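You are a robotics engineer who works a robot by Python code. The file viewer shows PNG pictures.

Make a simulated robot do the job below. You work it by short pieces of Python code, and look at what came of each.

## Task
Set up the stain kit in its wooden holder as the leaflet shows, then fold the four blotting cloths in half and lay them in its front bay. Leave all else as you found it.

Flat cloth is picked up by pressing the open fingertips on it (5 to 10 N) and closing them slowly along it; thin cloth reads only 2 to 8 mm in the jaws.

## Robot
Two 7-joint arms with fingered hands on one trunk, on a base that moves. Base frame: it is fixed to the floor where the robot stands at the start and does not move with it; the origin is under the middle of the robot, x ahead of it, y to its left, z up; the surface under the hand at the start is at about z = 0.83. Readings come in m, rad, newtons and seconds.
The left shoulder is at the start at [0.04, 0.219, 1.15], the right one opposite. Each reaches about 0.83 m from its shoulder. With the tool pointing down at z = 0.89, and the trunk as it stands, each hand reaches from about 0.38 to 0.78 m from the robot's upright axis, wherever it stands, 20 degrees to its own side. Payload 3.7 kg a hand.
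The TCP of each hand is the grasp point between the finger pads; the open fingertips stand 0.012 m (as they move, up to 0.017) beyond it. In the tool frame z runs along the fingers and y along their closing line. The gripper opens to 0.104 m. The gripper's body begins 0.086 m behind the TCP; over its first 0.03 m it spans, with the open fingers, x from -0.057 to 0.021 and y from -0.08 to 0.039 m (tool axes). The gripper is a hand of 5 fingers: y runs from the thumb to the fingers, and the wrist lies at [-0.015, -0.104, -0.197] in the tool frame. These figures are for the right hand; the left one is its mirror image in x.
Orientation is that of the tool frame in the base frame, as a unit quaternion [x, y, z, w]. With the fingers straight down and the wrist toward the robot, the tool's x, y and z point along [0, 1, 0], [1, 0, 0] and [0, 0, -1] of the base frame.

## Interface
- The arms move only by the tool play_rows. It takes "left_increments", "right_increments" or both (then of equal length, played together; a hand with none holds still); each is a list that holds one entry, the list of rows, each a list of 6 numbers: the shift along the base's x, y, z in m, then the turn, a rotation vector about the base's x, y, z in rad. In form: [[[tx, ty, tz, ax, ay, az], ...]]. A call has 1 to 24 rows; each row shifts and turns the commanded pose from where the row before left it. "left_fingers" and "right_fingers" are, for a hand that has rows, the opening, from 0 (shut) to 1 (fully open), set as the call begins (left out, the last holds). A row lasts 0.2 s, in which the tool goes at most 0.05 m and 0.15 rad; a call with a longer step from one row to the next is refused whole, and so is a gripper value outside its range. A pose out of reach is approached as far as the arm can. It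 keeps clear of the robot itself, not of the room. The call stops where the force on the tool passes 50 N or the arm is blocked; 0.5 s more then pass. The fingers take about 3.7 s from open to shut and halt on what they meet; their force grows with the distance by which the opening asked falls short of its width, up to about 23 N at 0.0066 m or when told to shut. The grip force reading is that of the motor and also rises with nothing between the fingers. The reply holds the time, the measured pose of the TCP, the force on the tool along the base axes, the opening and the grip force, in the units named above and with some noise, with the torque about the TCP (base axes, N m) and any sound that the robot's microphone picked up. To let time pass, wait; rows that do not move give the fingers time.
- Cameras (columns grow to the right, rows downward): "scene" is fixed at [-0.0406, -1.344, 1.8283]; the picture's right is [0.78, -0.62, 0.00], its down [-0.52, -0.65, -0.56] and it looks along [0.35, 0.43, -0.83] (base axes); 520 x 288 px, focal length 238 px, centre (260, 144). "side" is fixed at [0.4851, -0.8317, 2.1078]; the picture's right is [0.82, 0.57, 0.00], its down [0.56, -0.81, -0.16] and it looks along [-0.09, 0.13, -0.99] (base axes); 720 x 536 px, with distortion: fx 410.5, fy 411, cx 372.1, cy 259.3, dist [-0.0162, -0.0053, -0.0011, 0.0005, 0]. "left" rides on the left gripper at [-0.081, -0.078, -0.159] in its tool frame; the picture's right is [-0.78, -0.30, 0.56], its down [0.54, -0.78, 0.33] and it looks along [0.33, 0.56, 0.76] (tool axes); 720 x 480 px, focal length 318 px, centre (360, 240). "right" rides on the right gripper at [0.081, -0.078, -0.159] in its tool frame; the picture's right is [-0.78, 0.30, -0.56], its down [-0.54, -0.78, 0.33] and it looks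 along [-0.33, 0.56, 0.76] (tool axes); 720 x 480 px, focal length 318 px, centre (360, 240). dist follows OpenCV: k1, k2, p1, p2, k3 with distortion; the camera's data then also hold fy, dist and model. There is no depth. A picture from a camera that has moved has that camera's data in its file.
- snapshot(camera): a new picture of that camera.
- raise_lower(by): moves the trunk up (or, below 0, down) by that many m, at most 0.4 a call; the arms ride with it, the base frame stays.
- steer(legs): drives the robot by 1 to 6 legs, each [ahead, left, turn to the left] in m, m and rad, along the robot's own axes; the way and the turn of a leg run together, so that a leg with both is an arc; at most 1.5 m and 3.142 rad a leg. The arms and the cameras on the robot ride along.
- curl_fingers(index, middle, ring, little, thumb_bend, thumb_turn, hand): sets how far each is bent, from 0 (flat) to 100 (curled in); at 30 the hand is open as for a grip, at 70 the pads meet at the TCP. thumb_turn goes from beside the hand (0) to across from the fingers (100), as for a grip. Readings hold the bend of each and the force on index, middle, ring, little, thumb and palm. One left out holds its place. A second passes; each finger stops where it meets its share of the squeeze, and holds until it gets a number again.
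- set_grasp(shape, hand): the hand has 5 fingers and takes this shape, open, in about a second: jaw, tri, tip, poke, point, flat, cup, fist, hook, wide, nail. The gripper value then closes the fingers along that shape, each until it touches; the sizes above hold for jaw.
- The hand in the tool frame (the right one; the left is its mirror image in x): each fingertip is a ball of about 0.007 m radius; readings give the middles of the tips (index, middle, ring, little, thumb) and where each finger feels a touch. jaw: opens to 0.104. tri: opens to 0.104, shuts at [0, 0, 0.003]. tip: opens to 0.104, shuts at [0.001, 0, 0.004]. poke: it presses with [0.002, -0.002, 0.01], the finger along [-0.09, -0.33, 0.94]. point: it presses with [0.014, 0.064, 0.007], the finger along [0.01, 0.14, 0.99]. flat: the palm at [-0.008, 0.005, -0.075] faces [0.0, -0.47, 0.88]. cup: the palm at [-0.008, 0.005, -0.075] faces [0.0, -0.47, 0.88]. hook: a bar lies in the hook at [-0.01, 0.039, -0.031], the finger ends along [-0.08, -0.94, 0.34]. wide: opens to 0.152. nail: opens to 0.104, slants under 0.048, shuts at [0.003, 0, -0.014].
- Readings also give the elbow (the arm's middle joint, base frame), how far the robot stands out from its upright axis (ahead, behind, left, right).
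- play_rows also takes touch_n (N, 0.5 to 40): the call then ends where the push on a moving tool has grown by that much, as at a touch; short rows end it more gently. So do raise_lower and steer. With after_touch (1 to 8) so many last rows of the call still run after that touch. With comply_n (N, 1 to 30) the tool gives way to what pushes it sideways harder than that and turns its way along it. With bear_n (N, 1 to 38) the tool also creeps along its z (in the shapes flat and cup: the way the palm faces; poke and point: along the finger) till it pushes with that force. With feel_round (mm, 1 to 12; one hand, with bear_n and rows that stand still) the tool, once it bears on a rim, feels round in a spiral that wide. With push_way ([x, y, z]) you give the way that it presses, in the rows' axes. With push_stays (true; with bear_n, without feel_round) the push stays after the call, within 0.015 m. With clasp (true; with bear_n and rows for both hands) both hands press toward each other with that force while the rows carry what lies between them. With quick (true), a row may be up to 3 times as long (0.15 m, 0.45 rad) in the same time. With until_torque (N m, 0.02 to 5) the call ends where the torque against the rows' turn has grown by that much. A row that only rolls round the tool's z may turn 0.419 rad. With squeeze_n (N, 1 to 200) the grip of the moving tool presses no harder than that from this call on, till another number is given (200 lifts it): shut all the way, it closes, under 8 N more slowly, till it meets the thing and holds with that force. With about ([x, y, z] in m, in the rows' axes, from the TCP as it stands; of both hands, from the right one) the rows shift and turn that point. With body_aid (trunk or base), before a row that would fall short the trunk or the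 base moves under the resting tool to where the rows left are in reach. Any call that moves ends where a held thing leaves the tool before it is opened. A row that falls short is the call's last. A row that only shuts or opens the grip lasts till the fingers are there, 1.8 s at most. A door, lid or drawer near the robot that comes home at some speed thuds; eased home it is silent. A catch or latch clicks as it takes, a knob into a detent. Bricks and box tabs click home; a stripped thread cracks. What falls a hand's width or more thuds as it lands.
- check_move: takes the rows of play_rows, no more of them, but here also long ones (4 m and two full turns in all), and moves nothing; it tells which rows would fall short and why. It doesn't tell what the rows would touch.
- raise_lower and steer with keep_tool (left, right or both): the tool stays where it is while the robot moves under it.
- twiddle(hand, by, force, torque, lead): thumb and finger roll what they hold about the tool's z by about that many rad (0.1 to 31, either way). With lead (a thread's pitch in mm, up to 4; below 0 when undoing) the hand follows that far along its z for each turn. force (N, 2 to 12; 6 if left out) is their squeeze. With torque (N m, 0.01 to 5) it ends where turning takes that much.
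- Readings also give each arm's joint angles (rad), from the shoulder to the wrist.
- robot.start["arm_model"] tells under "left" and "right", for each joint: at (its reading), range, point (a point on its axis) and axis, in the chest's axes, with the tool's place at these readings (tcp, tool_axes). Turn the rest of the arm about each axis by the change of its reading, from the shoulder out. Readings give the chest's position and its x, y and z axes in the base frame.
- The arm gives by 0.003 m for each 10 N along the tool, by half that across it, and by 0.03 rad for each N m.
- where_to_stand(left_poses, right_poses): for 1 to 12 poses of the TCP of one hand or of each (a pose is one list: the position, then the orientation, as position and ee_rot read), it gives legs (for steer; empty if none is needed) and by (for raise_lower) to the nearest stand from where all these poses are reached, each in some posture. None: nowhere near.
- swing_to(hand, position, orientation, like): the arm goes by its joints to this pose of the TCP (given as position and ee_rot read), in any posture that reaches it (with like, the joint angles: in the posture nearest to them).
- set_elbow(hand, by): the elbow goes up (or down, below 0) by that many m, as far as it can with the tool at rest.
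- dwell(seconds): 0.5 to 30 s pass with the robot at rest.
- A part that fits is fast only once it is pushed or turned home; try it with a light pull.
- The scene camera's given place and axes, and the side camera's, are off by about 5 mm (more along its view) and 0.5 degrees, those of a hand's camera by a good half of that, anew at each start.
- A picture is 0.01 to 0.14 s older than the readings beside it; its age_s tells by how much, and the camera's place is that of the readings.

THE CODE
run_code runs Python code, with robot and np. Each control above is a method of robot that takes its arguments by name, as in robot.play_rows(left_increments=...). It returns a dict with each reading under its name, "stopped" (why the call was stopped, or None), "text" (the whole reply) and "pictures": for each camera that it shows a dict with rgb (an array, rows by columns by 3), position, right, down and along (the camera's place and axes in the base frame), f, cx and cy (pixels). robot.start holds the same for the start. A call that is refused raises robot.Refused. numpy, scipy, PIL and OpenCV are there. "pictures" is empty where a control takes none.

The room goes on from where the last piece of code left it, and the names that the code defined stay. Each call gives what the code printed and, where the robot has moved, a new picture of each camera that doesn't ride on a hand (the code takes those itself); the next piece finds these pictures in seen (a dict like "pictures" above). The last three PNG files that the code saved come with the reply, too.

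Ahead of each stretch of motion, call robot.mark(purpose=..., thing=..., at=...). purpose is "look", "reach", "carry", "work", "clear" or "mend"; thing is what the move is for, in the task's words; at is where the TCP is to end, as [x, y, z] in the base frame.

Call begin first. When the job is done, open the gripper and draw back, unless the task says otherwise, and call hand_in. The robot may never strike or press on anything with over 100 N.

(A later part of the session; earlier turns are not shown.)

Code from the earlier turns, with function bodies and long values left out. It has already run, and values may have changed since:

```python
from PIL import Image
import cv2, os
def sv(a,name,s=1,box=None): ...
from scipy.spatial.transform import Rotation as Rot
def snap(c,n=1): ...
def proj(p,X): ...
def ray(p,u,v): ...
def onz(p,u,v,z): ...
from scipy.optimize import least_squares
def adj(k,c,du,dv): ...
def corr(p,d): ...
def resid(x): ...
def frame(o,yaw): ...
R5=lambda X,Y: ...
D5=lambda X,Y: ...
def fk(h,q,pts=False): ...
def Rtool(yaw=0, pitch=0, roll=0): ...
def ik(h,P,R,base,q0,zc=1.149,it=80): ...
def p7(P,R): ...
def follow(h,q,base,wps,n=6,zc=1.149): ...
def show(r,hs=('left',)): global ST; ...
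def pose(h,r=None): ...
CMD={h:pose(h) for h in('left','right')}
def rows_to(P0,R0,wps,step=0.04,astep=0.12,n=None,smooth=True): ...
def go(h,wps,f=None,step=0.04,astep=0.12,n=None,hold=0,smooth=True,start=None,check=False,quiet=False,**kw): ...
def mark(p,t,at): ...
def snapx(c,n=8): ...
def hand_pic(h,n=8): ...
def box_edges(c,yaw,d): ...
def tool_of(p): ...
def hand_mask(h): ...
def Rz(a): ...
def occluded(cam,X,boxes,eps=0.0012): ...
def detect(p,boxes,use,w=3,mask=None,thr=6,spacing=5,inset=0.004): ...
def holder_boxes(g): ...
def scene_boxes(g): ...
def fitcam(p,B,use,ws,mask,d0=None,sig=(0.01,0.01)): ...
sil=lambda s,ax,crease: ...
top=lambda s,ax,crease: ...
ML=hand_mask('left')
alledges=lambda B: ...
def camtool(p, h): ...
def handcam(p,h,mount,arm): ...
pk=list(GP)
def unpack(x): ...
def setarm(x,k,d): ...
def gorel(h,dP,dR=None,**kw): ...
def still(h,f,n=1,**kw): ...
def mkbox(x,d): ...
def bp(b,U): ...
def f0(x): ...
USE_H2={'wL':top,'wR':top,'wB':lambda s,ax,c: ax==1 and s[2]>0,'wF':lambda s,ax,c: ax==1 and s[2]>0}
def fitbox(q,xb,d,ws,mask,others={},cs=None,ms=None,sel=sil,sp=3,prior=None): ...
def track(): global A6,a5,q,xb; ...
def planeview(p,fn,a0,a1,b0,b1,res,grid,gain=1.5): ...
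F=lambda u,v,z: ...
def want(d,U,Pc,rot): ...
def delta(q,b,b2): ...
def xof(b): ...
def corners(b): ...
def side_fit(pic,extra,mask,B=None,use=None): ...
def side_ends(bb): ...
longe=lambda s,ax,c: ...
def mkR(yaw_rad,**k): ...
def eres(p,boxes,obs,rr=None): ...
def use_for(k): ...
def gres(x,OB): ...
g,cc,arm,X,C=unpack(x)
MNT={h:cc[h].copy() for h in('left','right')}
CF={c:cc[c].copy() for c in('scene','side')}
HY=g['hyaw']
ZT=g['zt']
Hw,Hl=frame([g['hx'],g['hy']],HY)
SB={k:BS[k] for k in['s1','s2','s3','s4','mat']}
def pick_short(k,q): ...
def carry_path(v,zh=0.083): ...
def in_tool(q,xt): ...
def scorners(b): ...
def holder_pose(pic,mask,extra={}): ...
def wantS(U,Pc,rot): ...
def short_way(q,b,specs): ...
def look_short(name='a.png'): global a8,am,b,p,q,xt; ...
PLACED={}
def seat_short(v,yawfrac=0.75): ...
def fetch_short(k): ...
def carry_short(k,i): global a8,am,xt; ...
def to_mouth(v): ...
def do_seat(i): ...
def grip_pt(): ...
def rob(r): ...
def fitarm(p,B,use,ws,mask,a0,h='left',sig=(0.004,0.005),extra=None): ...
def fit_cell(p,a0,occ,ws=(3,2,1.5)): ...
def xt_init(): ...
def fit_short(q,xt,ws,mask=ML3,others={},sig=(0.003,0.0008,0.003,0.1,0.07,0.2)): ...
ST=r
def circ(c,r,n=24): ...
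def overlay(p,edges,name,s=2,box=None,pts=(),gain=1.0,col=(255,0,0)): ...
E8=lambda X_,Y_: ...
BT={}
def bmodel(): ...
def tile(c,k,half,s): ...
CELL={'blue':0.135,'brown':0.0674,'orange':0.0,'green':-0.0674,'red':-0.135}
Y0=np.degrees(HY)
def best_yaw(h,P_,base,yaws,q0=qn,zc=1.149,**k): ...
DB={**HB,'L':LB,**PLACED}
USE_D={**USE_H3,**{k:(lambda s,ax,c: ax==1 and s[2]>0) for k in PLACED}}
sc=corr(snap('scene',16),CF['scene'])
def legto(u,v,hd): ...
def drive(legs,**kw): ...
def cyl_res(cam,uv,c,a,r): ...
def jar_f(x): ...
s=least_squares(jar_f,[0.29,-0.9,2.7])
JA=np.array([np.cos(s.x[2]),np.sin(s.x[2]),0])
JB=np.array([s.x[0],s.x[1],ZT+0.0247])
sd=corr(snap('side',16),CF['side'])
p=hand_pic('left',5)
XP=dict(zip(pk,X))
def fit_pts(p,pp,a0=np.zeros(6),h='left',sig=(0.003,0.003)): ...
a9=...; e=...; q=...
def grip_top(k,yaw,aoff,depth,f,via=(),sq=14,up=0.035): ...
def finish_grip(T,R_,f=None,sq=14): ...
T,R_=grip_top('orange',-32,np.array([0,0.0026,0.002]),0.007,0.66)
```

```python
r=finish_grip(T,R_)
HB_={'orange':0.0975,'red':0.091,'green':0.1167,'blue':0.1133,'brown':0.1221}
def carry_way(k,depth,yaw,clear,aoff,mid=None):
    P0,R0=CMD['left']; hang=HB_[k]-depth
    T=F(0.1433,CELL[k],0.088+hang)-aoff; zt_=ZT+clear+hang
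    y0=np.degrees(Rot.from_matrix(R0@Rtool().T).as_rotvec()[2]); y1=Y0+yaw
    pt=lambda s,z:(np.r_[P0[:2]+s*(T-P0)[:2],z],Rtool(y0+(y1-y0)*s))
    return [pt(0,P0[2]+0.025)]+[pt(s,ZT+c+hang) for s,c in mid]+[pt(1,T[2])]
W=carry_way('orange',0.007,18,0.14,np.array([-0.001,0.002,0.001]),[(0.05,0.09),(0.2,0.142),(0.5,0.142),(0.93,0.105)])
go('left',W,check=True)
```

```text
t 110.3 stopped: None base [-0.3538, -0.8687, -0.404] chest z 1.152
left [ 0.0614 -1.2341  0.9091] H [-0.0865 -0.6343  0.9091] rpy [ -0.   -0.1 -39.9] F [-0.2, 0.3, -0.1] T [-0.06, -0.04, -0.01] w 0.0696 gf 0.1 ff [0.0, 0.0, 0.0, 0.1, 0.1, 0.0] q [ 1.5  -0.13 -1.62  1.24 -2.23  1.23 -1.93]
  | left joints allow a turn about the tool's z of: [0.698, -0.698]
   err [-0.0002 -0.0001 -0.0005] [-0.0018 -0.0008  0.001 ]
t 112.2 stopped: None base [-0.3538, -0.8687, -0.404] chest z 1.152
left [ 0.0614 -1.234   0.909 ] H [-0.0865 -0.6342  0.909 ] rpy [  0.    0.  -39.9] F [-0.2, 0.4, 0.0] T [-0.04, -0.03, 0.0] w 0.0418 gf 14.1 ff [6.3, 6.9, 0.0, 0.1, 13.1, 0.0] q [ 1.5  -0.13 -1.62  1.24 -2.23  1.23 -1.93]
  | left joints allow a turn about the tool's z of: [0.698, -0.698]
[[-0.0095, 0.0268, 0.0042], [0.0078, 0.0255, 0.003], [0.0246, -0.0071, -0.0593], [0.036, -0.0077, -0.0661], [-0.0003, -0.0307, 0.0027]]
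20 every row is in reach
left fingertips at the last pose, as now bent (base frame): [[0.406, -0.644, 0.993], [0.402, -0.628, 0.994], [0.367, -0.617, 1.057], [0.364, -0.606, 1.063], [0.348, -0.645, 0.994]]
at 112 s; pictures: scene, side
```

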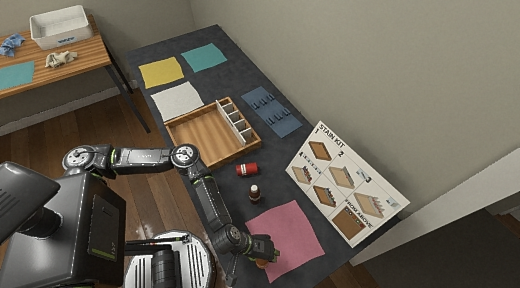

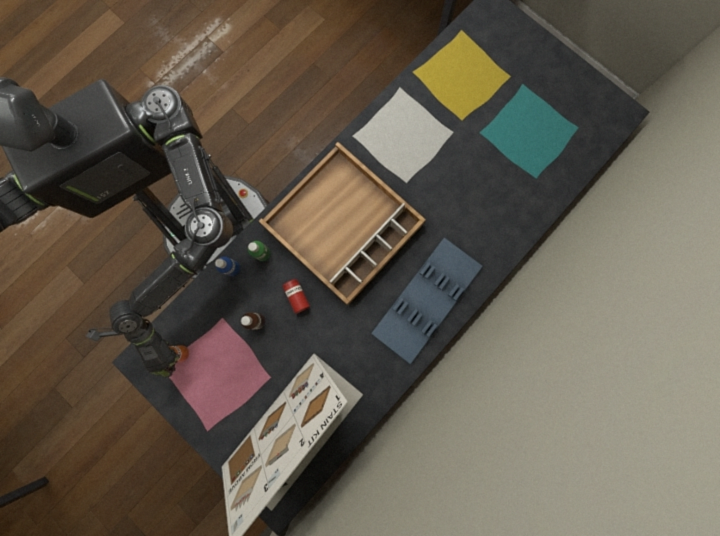

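```python
mark('carry','orange jar',F(0.1433,0,0.1))
r=go('left',W,hold=1); print(r['left_fingertips'])
def cyl_edges(cam,c,a,r,h0,h1):
    # silhouette lines of a cylinder
    v=c-cam['position']; v=v-(v@a)*a; D=np.linalg.norm(v); v/=D; n=np.cross(a,v); out=[]
    for s_ in(-1,1):
        o=c+r*(-r/D*v+s_*np.sqrt(1-(r/D)**2)*n); out.append((o+h0*a,o+h1*a))
    return out
def ring(c,a,r,n=32):
    e1=np.cross(a,[0.3,0.5,0.81]); e1/=np.linalg.norm(e1); e2=np.cross(a,e1); t=np.linspace(0,2*np.pi,n+1)
    P_=c+r*(np.outer(np.cos(t),e1)+np.outer(np.sin(t),e2)); return [(P_[i],P_[i+1]) for i in range(n)]
def held_axis(q,k):
    t=np.array(ST['left_fingertips']); A_=t[[0,1,4],:2]
    s=least_squares(lambda x:np.linalg.norm(A_-x[:2],axis=1)-x[2],[0,0,0.03]); return np.r_[s.x[:2],0.003],s.x[2]
def look_bottle(k,depth,a0):
    global p,q,a9
    p=hand_pic('left',6); q=handcam(p,'left',MNT['left'],a0)
    cp,rad=held_axis(q,k); h=HB_[k]
    occ={'occ':(q['P']+q['R']@(cp+[0,0,h/2-depth]),q['R'],[0.055,0.055,h+0.005]),**BOCC}
    a9,q,ob,e=fitarm(p,{**DB,**SB},{**USE_D,'mat':top},[5,3,2,1.5],ML,a0,sig=(0.003,0.002),extra=occ); print(' arm',a9,len(ob),round(np.median(abs(e)),2))
    ax=-q['R'][:,2]; topc=q['P']+q['R']@np.r_[cp[:2],-depth]; bot=topc-h*ax
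    print(' grip',cp,rad,'top',((Hl(topc)-[0,0,ZT])*1000).round(1),'bottom',((Hl(bot)-[0,0,ZT])*1000).round(1))
    overlay(q,ring(topc,ax,0.0245 if k in('red','orange') else 0.0135)+ring(bot,ax,0.0245)+cyl_edges(q,bot,ax,0.0247,0,0.08)+[e_ for j in['L','wB',*PLACED] for e_ in box_edges(*DB[j]) if min(e_[0][2],e_[1][2])>ZT+0.05],'a.png',4,(280,170,600,450),col=(0,255,255),pts=[o[3] for o in ob],gain=1.2)
    return topc,bot
BOCC={}
topc,bot=look_bottle('orange',0.007,np.array([-0.001,0.002,0.001,0,0.001,0.003]))
```

```text
t 117.6 stopped: None base [-0.3538, -0.8687, -0.404] chest z 1.1493
left [ 0.3786 -0.6404  0.9976] H [ 0.145  -0.0022  0.9976] rpy [0.2 0.1 9.8] F [-0.1, 0.0, -1.7] T [-0.02, 0.01, 0.01] w 0.0418 gf 13.9 ff [6.4, 6.8, 0.0, 0.0, 13.2, 0.0] q [ 1.59  1.11 -1.44  1.32 -2.06  1.26 -2.31]
  | left joints allow a turn about the tool's z of: [0.524, -1.396]
   err [ 0.0004 -0.0004  0.0004] [ 0.0026  0.0031 -0.0031]
[[-0.0095, 0.0268, 0.0042], [0.0086, 0.0259, 0.0043], [0.0241, -0.0039, -0.0663], [0.0363, -0.0067, -0.0708], [-0.0003, -0.0307, 0.0027]]
 arm [-0.001  -0.001  -0.0007  0.0001  0.003  -0.0015] 269 0.4
 grip [-0.0018 -0.0015  0.003 ] 0.02928090125631146 top [143.   -5.6 184.4] bottom [142.5  -5.3  86.9]
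at 118 s; pictures: scene, side, a.png
```

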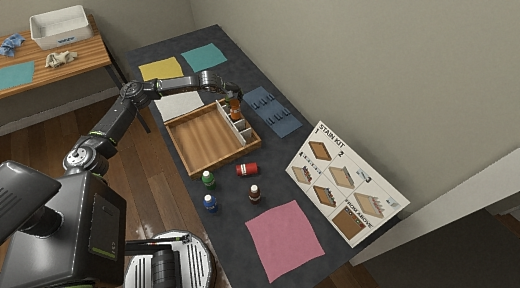

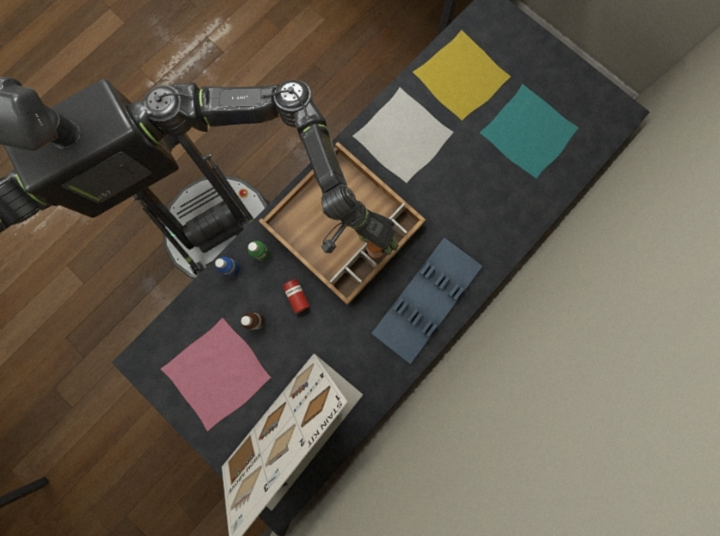

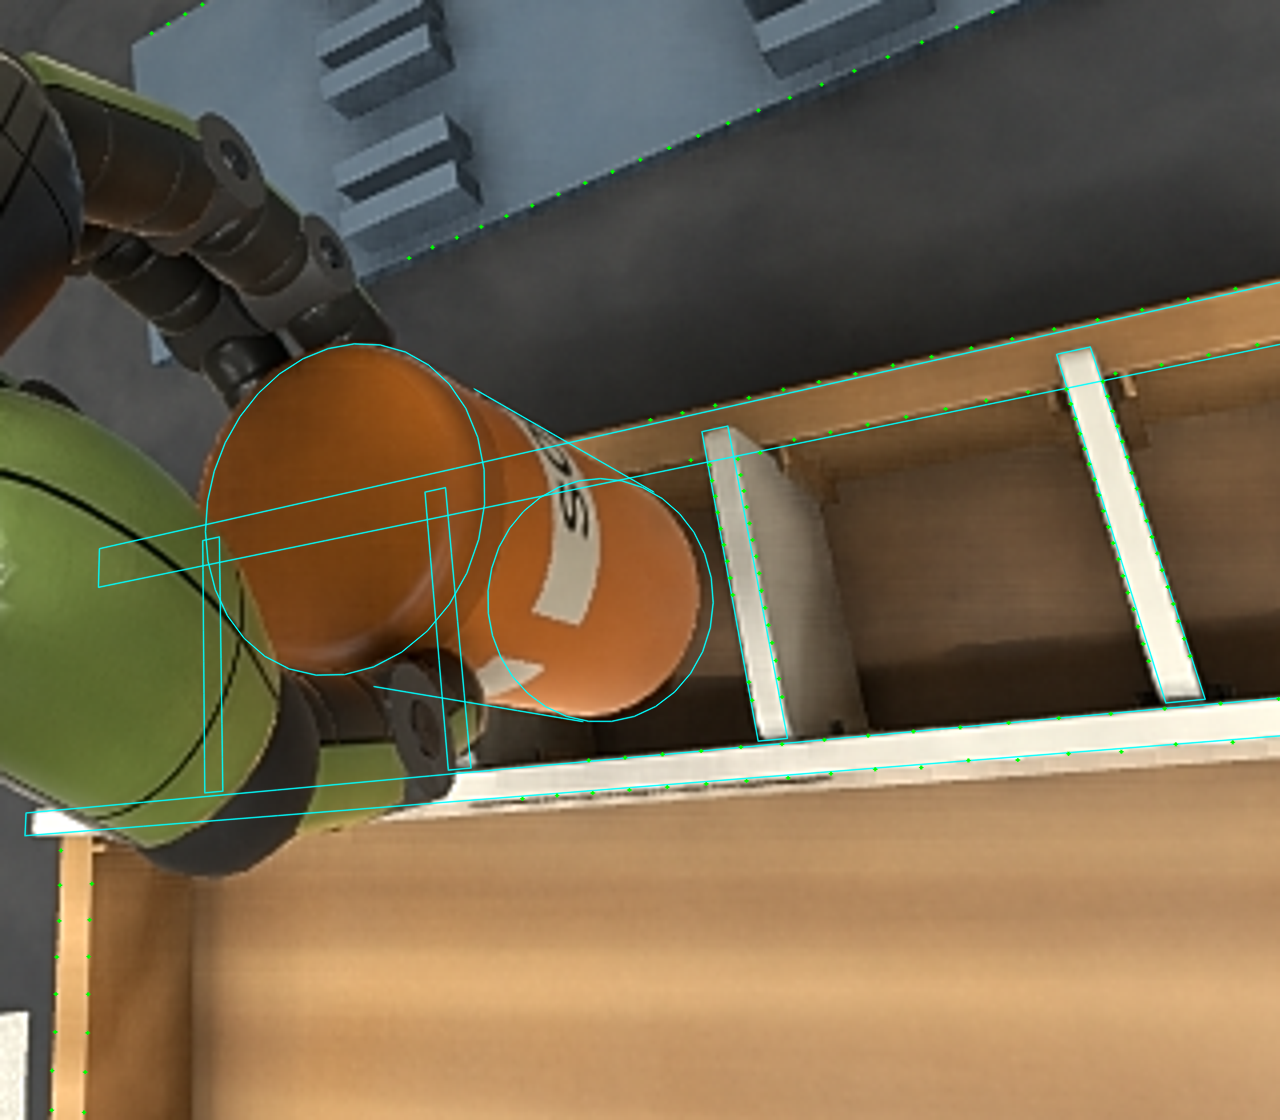

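```python
def lower_bottle(k,bot,dv=0.0,du=0.0,f=0.62):
    P0,R0=CMD['left']; d=F(0.1433+du,CELL[k]+dv,0)-bot; d[2]=0; h=bot[2]-ZT-0.009
    r=go('left',[(P0+d+[0,0,-0.003],R0),(P0+d+[0,0,-0.022],R0)],n=3,smooth=False,touch_n=4)
    if r['stopped']: return False
    r=go('left',[(P0+d+[0,0,-h+0.009],R0)],step=0.02)
    r=go('left',[(P0+d+[0,0,-h-0.006],R0)],n=4,smooth=False,touch_n=3)
    print('   sank',P0[2]-pose('left')[0][2],'of',h)
    return abs(P0[2]-pose('left')[0][2]-h)<0.0065
def release_bottle(k,f):
    P0,R0=CMD['left']; mark('clear',k+(' jar' if k in('red','orange') else ' bottle'),P0+[0,0,0.05])
    r=still('left',f); BOCC[k]=(F(0.1433,CELL[k],0.009+HB_[k]/2),Rz(HY),[0.055,0.055,HB_[k]+0.004])
if lower_bottle('orange',bot,dv=-0.001):
    release_bottle('orange',0.62)
    pp_=hand_pic('left',4); sv(pp_['rgb'],'a.png',4,(280,170,600,450))
```

```text
t 118.8 stopped: None base [-0.3538, -0.8687, -0.404] chest z 1.1493
left [ 0.3791 -0.636   0.9755] H [0.1449 0.0022 0.9755] rpy [0.2 0.1 9.8] F [-0.1, 0.2, -2.0] T [-0.02, 0.0, -0.01] w 0.0418 gf 14.4 ff [6.4, 6.9, 0.0, 0.0, 13.1, 0.0] q [ 1.55  1.12 -1.46  1.33 -2.08  1.21 -2.3 ]
  | left joints allow a turn about the tool's z of: [0.524, -1.396]
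   err [-0.0006 -0.0002  0.0003] [ 0.0026  0.0031 -0.0031]
t 120.1 stopped: None base [-0.3538, -0.8687, -0.404] chest z 1.1481
left [ 0.38   -0.6358  0.9291] H [0.1457 0.0025 0.9291] rpy [ 0.2 -0.   9.8] F [-0.2, 0.1, -2.2] T [-0.02, -0.05, 0.0] w 0.0418 gf 14.5 ff [6.3, 7.0, 0.1, 0.0, 13.1, 0.0] q [ 1.5   1.12 -1.54  1.32 -2.09  1.1  -2.23]
  | left joints allow a turn about the tool's z of: [0.524, -1.396]
   err [0.0003 0.     0.0008] [ 0.0028  0.0002 -0.0031]
t 121.7 stopped: stopped in row 4 (left hand): the force on the tool changed by as much as was asked; the commanded pose now lies on the row's line, as far along as the tool got base [-0.3538, -0.8687, -0.404] chest z 1.1481
left [ 0.3799 -0.6363  0.9176] H [0.1457 0.002  0.9176] rpy [0.2 0.1 9.8] F [0.3, 0.5, -0.6] T [-0.06, 0.01, -0.02] w 0.0414 gf 13.9 ff [6.3, 7.6, 0.0, 0.1, 13.4, 0.0] q [ 1.48  1.12 -1.54  1.32 -2.1   1.08 -2.22]
  | left joints allow a turn about the tool's z of: [0.524, -1.396] | stopped in row 4 (left hand): the force on the tool changed by as much as was asked; the commanded pose now lies on the row's line, as far along as the tool got
   sank 0.07960074258007332 of 0.07785465877275778
t 122.8 stopped: None base [-0.3538, -0.8687, -0.404] chest z 1.1481
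left [ 0.3795 -0.6369  0.9173] H [0.1454 0.0014 0.9173] rpy [ 0.2 -0.   9.8] F [-0.1, 0.4, -0.1] T [-0.06, -0.02, -0.03] w 0.0648 gf 0.1 ff [0.1, 0.0, 0.0, 0.0, 0.0, 0.0] q [ 1.48  1.12 -1.54  1.32 -2.1   1.08 -2.22]
  | left joints allow a turn about the tool's z of: [0.524, -1.396]
at 123 s; pictures: scene, side, a.png
```

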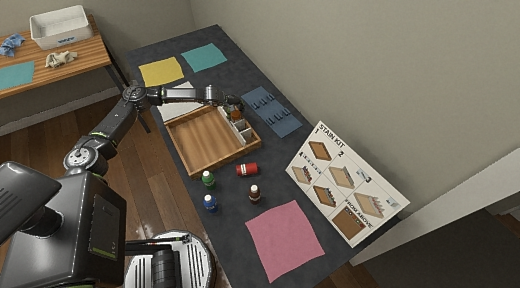

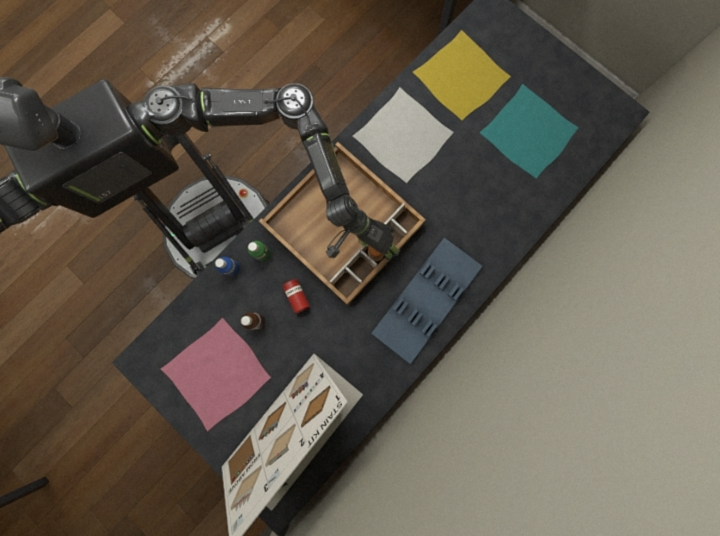

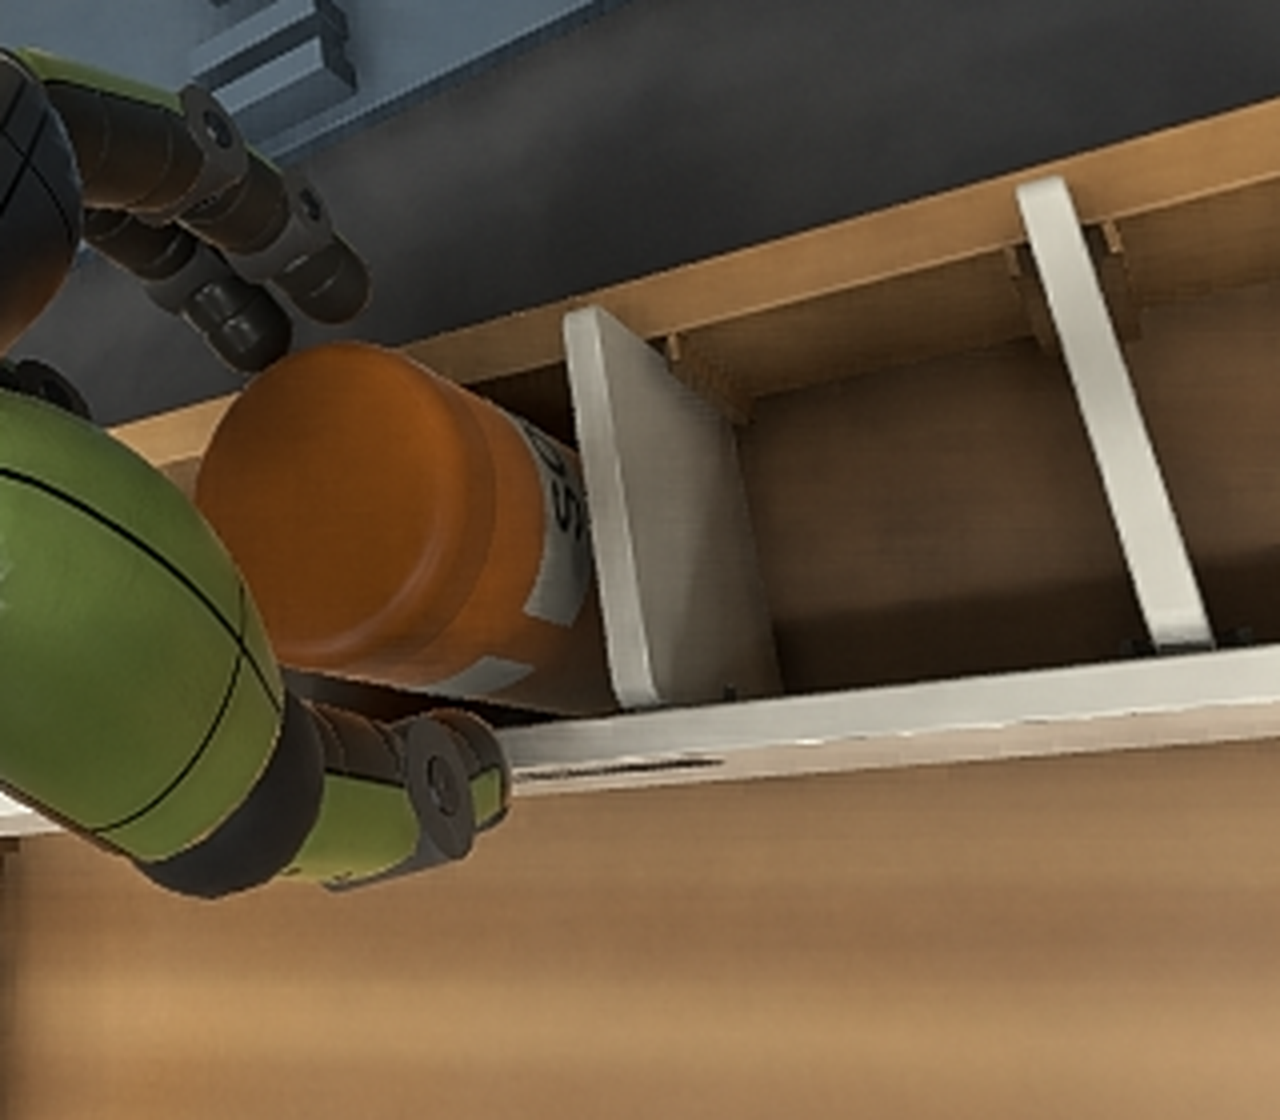

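```python
def leave(dz=0.035):
    P0,R0=CMD['left']; return go('left',[(P0+[0,0,dz],R0)],step=0.03)
def cap_fit(k,aoff,rad=0.0135):
    """fit arm offset from the holder, then show the cap"""
    global p,q,a9
    p=hand_pic('left',5)
    a9,q,ob,e=fitarm(p,DB,{**USE_D,'wF':USE_H2['wF']},[6,4,2,1.5],ML,np.r_[aoff,0,0.003,0.002],sig=(0.003,0.002),extra=BOCC); print(' arm',a9,len(ob),round(np.median(abs(e)),2) if len(e) else None)
    overlay(q,bmodel(),'a.png',4,(280,170,600,450),col=(0,255,255),pts=[o[3] for o in ob])
    print(' cap in tool',q['R'].T@(BT[k]-q['P']))
leave()
P0,R0=CMD['left']
AG=np.array([-0.004,0.001,-0.001])
T,R_=grip_top('green',10,AG,0.006,0.46,via=[(P0+[-0.03,-0.02,0.025],R0)])
cap_fit('green',AG)
```

```text
t 124.4 stopped: None base [-0.3538, -0.8687, -0.404] chest z 1.1481
left [ 0.3794 -0.6359  0.9515] H [0.1451 0.0023 0.9515] rpy [0.2 0.1 9.8] F [-0.4, 0.2, -0.5] T [-0.04, -0.09, -0.02] w 0.0648 gf 0.0 ff [0.0, 0.1, 0.0, 0.0, 0.2, 0.0] q [ 1.54  1.13 -1.51  1.33 -2.08  1.15 -2.26]
  | left joints allow a turn about the tool's z of: [0.524, -1.396]
   err [-0.0005  0.0004 -0.0011] [0. 0. 0.]
t 127.5 stopped: None base [-0.3538, -0.8687, -0.404] chest z 1.1481
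left [ 0.0827 -0.8416  0.9537] H [-0.12   -0.2427  0.9537] rpy [-0.3 -0.2  2.4] F [-0.6, 0.1, -0.1] T [-0.02, -0.07, 0.0] w 0.0477 gf 0.0 ff [0.0, 0.1, 0.1, 0.1, 0.1, 0.0] q [ 1.55  0.91 -1.53  2.42 -2.18  1.82 -1.27]
  | left joints allow a turn about the tool's z of: [1.222, -4.712]
   err [-0.0016 -0.0007 -0.0007] [-0.0056 -0.0029  0.0076]
 arm [-0.0025  0.001  -0.0012  0.0037  0.0024  0.0007] 149 0.22
 cap in tool [0.0007 0.0004 0.0162]
at 128 s; pictures: scene, side, a.png
```

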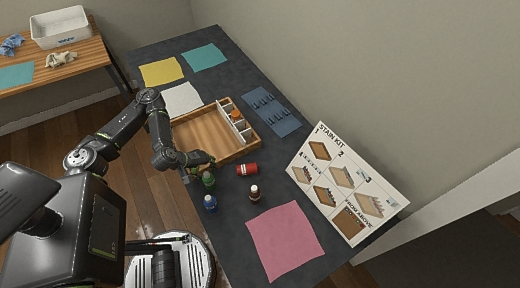

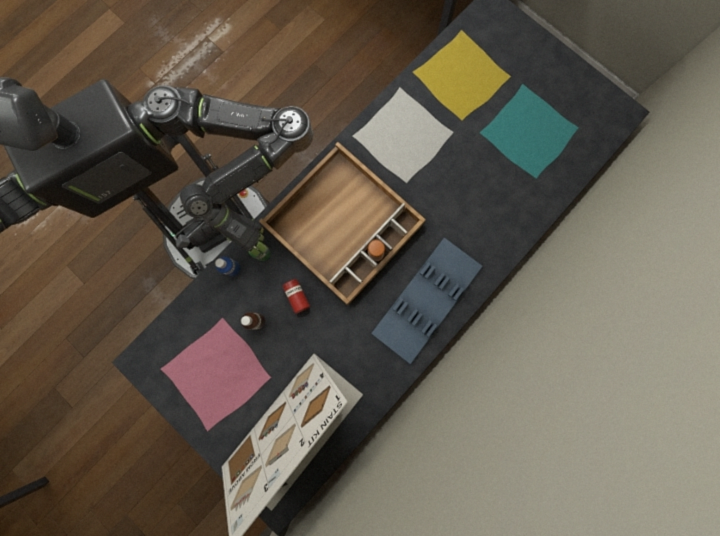

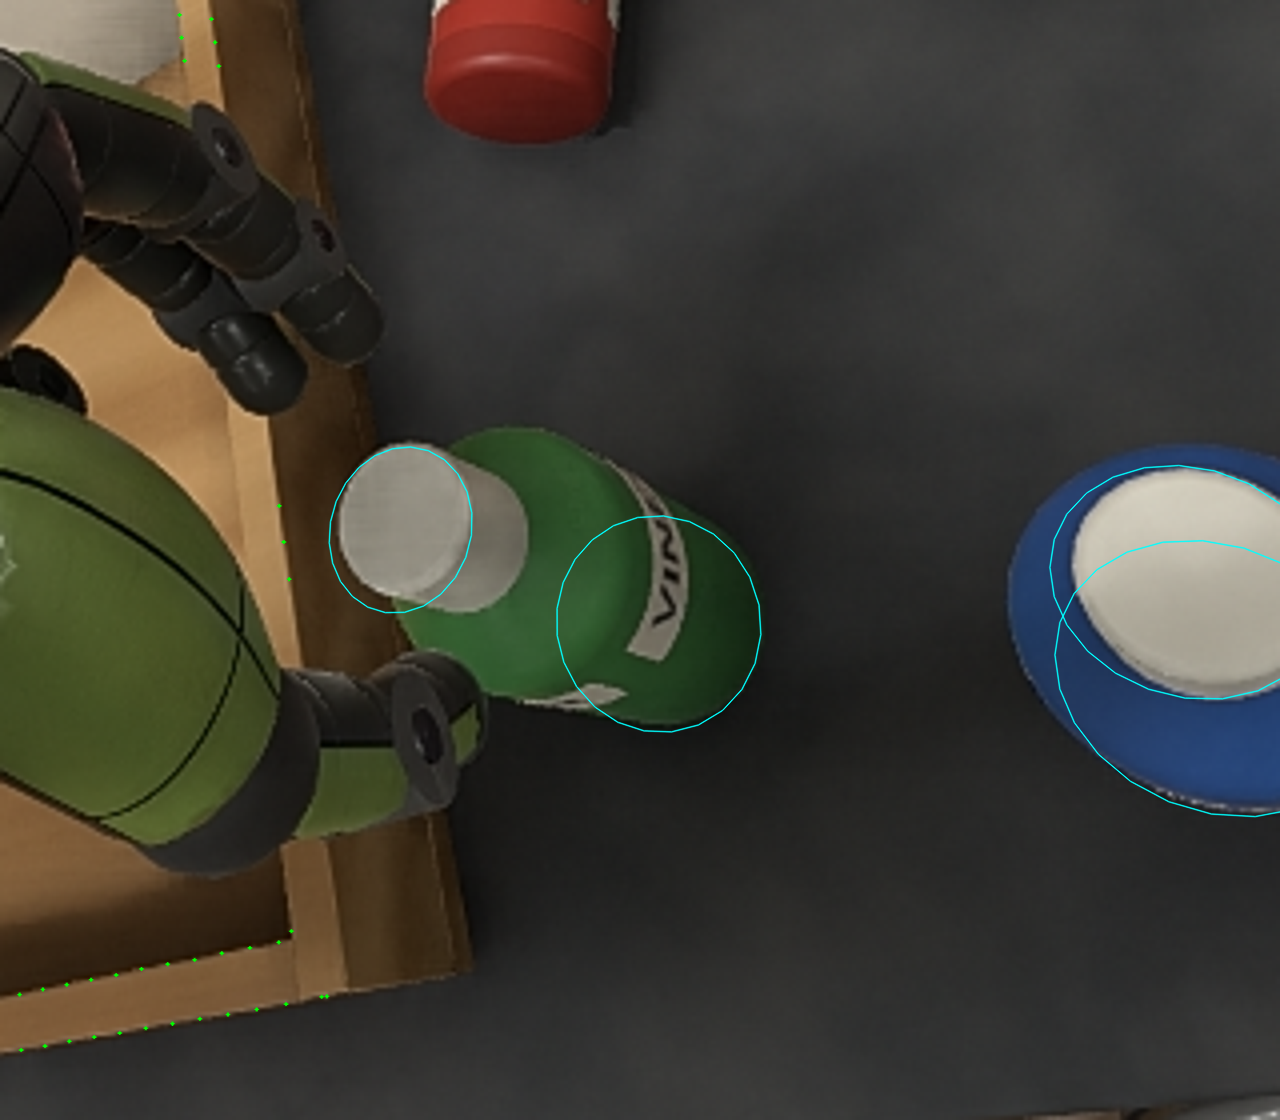

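```python
QG=q
r=finish_grip(T+[0.0003,0.0005,0],R_)
AC=np.array([-0.001,-0.001,-0.0007])
W=carry_way('green',0.006,15,0.1,AC+Rz(HY)@[0,-0.001,0],[(0.02,0.07),(0.25,0.097),(0.85,0.099)])
mark('carry','green bottle',F(0.1433,CELL['green'],0.12))
r=go('left',W,hold=1); print(r['left_fingertips'])
def look_bottle(k,depth,a0):
    global p,q,a9
    p=hand_pic('left',6); q=handcam(p,'left',MNT['left'],a0)
    cp,rad=held_axis(q,k); h=HB_[k]
    occ={'occ':(q['P']+q['R']@(cp+[0,0,h/2-depth]),q['R'],[0.055,0.055,h+0.005]),**BOCC}
    a9,q,ob,e=fitarm(p,{**DB,**SB},{**USE_D,'mat':top},[4,3,2,1.5],ML,a0,sig=(0.003,0.002),extra=occ); print(' arm',a9,len(ob),round(np.median(abs(e)),2))
    ax=-q['R'][:,2]; topc=q['P']+q['R']@np.r_[cp[:2],-depth]; bot=topc-h*ax
    print(' grip',cp,rad,'top',((Hl(topc)-[0,0,ZT])*1000).round(1),'bottom',((Hl(bot)-[0,0,ZT])*1000).round(1))
    overlay(q,ring(topc,ax,0.0242 if k in('red','orange') else 0.0125)+ring(bot+0.002*ax,ax,0.024)+cyl_edges(q,bot,ax,0.0245,0,0.07)+[e_ for j in['L','wB',*PLACED] for e_ in box_edges(*DB[j]) if min(e_[0][2],e_[1][2])>ZT+0.05],'a.png',4,(280,170,600,450),col=(0,255,255),pts=[o[3] for o in ob],gain=1.2)
    return topc,bot
topc,bot=look_bottle('green',0.006,np.r_[AC,0,0.003,0])
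```

```text
t 128.9 stopped: None base [-0.3538, -0.8687, -0.404] chest z 1.1481
left [ 0.0836 -0.8395  0.9311] H [-0.1194 -0.2405  0.9311] rpy [-0.2 -0.3  2.4] F [-0.1, 0.1, 0.4] T [-0.02, 0.02, -0.01] w 0.0477 gf 0.0 ff [0.0, 0.0, 0.0, 0.0, 0.1, 0.0] q [ 1.5   0.92 -1.58  2.42 -2.27  1.78 -1.26]
  | left joints allow a turn about the tool's z of: [1.222, -4.712]
   err [-0.001   0.0009 -0.0003] [-0.0027 -0.0057  0.0076]
t 131.0 stopped: None base [-0.3538, -0.8687, -0.404] chest z 1.1481
left [ 0.0834 -0.8395  0.931 ] H [-0.1196 -0.2405  0.931 ] rpy [-0.2 -0.3  2.4] F [-0.3, 0.5, 0.2] T [-0.03, -0.02, -0.01] w 0.017 gf 10.7 ff [4.8, 3.3, 0.1, 0.1, 7.7, 0.0] q [ 1.49  0.92 -1.58  2.42 -2.27  1.78 -1.25]
  | left joints allow a turn about the tool's z of: [1.222, -4.712]
[[-0.0095, 0.0167, 0.0045], [0.0089, 0.0123, 0.0034], [0.0258, -0.0064, -0.0604], [0.0359, -0.0075, -0.066], [0.0003, -0.0177, 0.0029]]
t 134.6 stopped: None base [-0.3538, -0.8687, -0.404] chest z 1.1487
left [ 0.3681 -0.7029  1.0186] H [ 0.1433 -0.0656  1.0186] rpy [-0.1 -0.1  7.1] F [0.0, 0.3, -1.9] T [-0.02, 0.01, -0.03] w 0.0166 gf 13.7 ff [9.4, 5.9, 0.0, 0.1, 11.5, 0.0] q [ 1.62  1.02 -1.43  1.38 -2.08  1.35 -2.24]
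  | left joints allow a turn about the tool's z of: [0.524, -1.396]
   err [-0.0009 -0.0002 -0.0005] [-0.0013 -0.0015  0.0024]
[[-0.0095, 0.0167, 0.0045], [0.0095, 0.0115, 0.0025], [0.0251, -0.0036, -0.0645], [0.037, -0.0066, -0.0698], [-0.0011, -0.0165, 0.0028]]
 arm [-0.0007 -0.0004 -0.0005 -0.0001  0.0039 -0.0004] 212 0.22
 grip [-0.0037  0.0005  0.003 ] 0.017200243303484183 top [143.9 -70.  204.7] bottom [143.7 -70.1  88. ]
at 135 s; pictures: scene, side, a.png
```

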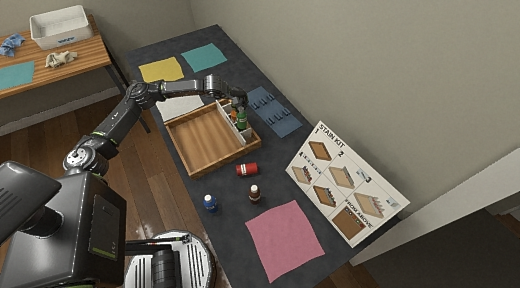

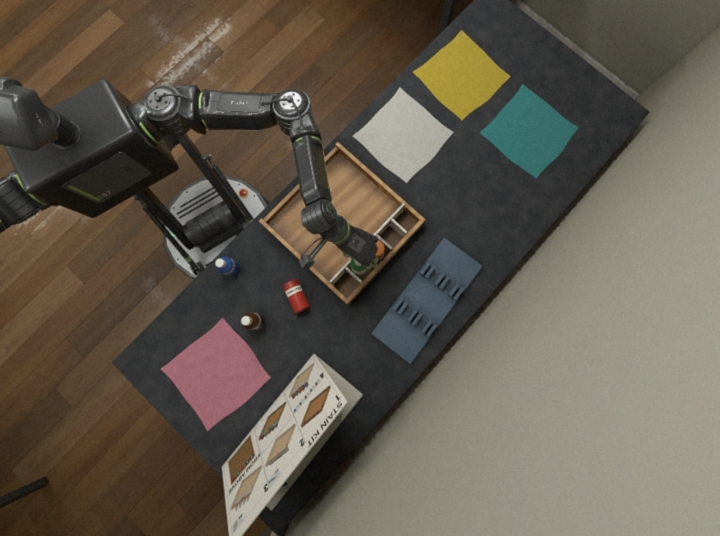

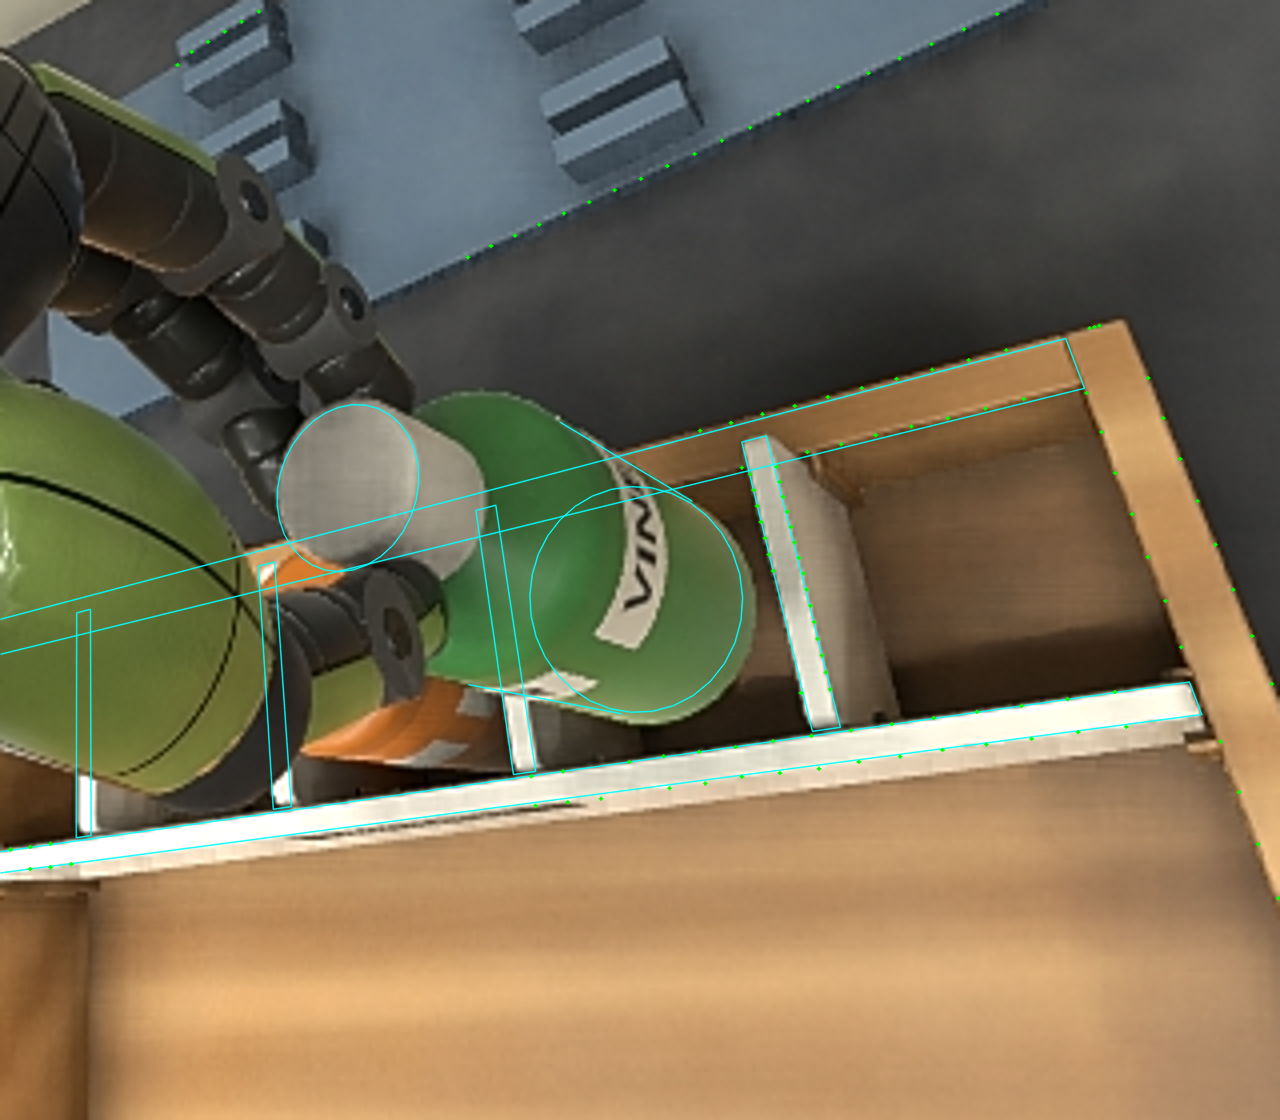

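```python
if lower_bottle('green',bot,dv=0.0018,du=0.0008):
    release_bottle('green',0.42)
# lying jar: side picture + the picture from above the green bottle
sd=corr(snap('side',20),CF['side'])
def redness(p): a=np.asarray(p['rgb'],float); return (a[...,0]-a[...,1])
def cyl_outline(cam,c,a,r,h,n=60):
    e1=np.cross(a,[0,0,1.]); e1/=np.linalg.norm(e1); e2=np.cross(a,e1); t=np.linspace(0,2*np.pi,n,endpoint=False); rg=np.outer(np.cos(t),e1)+np.outer(np.sin(t),e2)
    P_=np.vstack([c+a*s+rg*rr for s,rr in[(0,r-0.002),(0.002,r),(h-0.003,r-0.0003),(h,r-0.0035)]])
    uv=proj(cam,P_); return uv[cv2.convexHull(uv.astype(np.float32),returnPoints=False)[:,0]]
def red_contour(cam,box,thr=None):
    m=redness(cam)[box[1]:box[3],box[0]:box[2]]; S=4; m=cv2.resize(m.astype(np.float32),None,fx=S,fy=S,interpolation=cv2.INTER_CUBIC)
    rgb=cv2.resize(np.asarray(cam['rgb'],np.float32)[box[1]:box[3],box[0]:box[2]],None,fx=S,fy=S)
    mk=((m>(thr or 30))&(rgb[...,1]<0.55*rgb[...,0]+8)).astype(np.uint8)
    n,lab,stt,_=cv2.connectedComponentsWithStats(mk); keep=[i for i in range(1,n) if stt[i,4]>0.08*stt[1:,4].max()]
    pts=np.argwhere(np.isin(lab,keep))[:,::-1]; hull=cv2.convexHull(pts.astype(np.int32))[:,0]
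    out=[]
    for a_,b_ in zip(hull,np.roll(hull,-1,0)):
        n_=max(1,int(np.linalg.norm(a_-b_)/6)); out+=[a_+(b_-a_)*i/n_ for i in range(n_)]
    return (np.array(out)+0.5)/S+box[:2]
def poly_d(poly,pts): c=poly.astype(np.float32).reshape(-1,1,2); return np.array([cv2.pointPolygonTest(c,(float(u),float(v)),True) for u,v in pts])
c1=red_contour(sd,(275,272,318,322),35); c2=red_contour(QG,(375,110,445,215),18)
def jf(x):
    a=np.array([np.cos(x[2]),np.sin(x[2]),0]); c=np.array([x[0],x[1],ZT+x[4]])
    return np.r_[poly_d(cyl_outline(sd,c,a,x[4],x[3]),c1)*2,poly_d(cyl_outline(QG,c,a,x[4],x[3]),c2)]
s=least_squares(jf,[JB[0],JB[1],2.61,0.091,0.0247],x_scale=[0.01,0.01,0.1,0.01,0.01],diff_step=1e-3,loss='soft_l1'); print(s.x,np.std(s.fun))
JA=np.array([np.cos(s.x[2]),np.sin(s.x[2]),0]); JB=np.array([s.x[0],s.x[1],ZT+s.x[4]]); JH=s.x[3]; print(np.degrees(s.x[2]),Hl(JB),Hl(JB+JH*JA))
E=ring(JB,JA,s.x[4])+ring(JB+JH*JA,JA,s.x[4])
Image.fromarray(np.hstack([overlay(QG,E,None,5,(360,100,460,220),pts=c2,col=(0,255,255)),overlay(sd,E,None,10,(265,267,325,327),pts=c1,col=(0,255,255))])).save('a.png')
```

```text
t 135.9 stopped: None base [-0.3538, -0.8687, -0.404] chest z 1.1487
left [ 0.3692 -0.6982  0.9967] H [ 0.1437 -0.0608  0.9967] rpy [-0.1 -0.1  7.1] F [-0.2, 0.4, -2.3] T [-0.05, -0.06, -0.03] w 0.0163 gf 14.1 ff [9.1, 5.7, 0.0, 0.0, 11.0, 0.0] q [ 1.58  1.04 -1.44  1.39 -2.1   1.3  -2.23]
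  | left joints allow a turn about the tool's z of: [0.524, -1.571]
   err [-0.0008  0.0001 -0.0004] [-0.0013 -0.0015  0.0024]
t 137.1 stopped: None base [-0.3538, -0.8687, -0.404] chest z 1.1487
left [ 0.369  -0.6983  0.9488] H [ 0.1435 -0.0609  0.9488] rpy [-0.  -0.2  7.1] F [-0.5, 0.3, -1.9] T [-0.04, -0.07, -0.02] w 0.0159 gf 14.8 ff [9.3, 5.1, 0.0, 0.1, 11.5, 0.0] q [ 1.49  1.05 -1.46  1.4  -2.14  1.21 -2.17]
  | left joints allow a turn about the tool's z of: [0.524, -1.571]
   err [-0.001   0.     -0.0004] [ 0.0002 -0.0028  0.0024]
t 138.5 stopped: stopped in row 4 (left hand): the force on the tool changed by as much as was asked; the commanded pose now lies on the row's line, as far along as the tool got base [-0.3538, -0.8687, -0.404] chest z 1.1486
left [ 0.3696 -0.6981  0.9399] H [ 0.1441 -0.0606  0.9399] rpy [-0.1 -0.1  7.1] F [-0.3, 0.0, -1.9] T [0.0, -0.04, 0.0] w 0.0166 gf 13.5 ff [9.5, 4.6, 0.0, 0.0, 11.5, 0.0] q [ 1.48  1.04 -1.46  1.4  -2.15  1.19 -2.16]
  | left joints allow a turn about the tool's z of: [0.524, -1.571] | stopped in row 4 (left hand): the force on the tool changed by as much as was asked; the commanded pose now lies on the row's line, as far along as the tool got
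   sank 0.07920074258007315 of 0.07895063817797211
t 140.0 stopped: None base [-0.3538, -0.8687, -0.404] chest z 1.1487
left [ 0.3691 -0.6988  0.9397] H [ 0.1437 -0.0614  0.9397] rpy [-0.1 -0.2  7.1] F [-0.3, 0.1, -0.1] T [-0.02, -0.04, -0.02] w 0.044 gf 0.0 ff [0.0, 0.0, 0.0, 0.0, 0.0, 0.0] q [ 1.47  1.04 -1.46  1.4  -2.15  1.19 -2.16]
  | left joints allow a turn about the tool's z of: [0.524, -1.571]
[ 0.2913 -0.9111  2.6427  0.0939  0.0252] 0.31952107086217724
151.4155413277435 [ 0.0962 -0.2824  0.8449] [ 0.0083 -0.2494  0.8449]
at 140 s; pictures: scene, side, a.png
```

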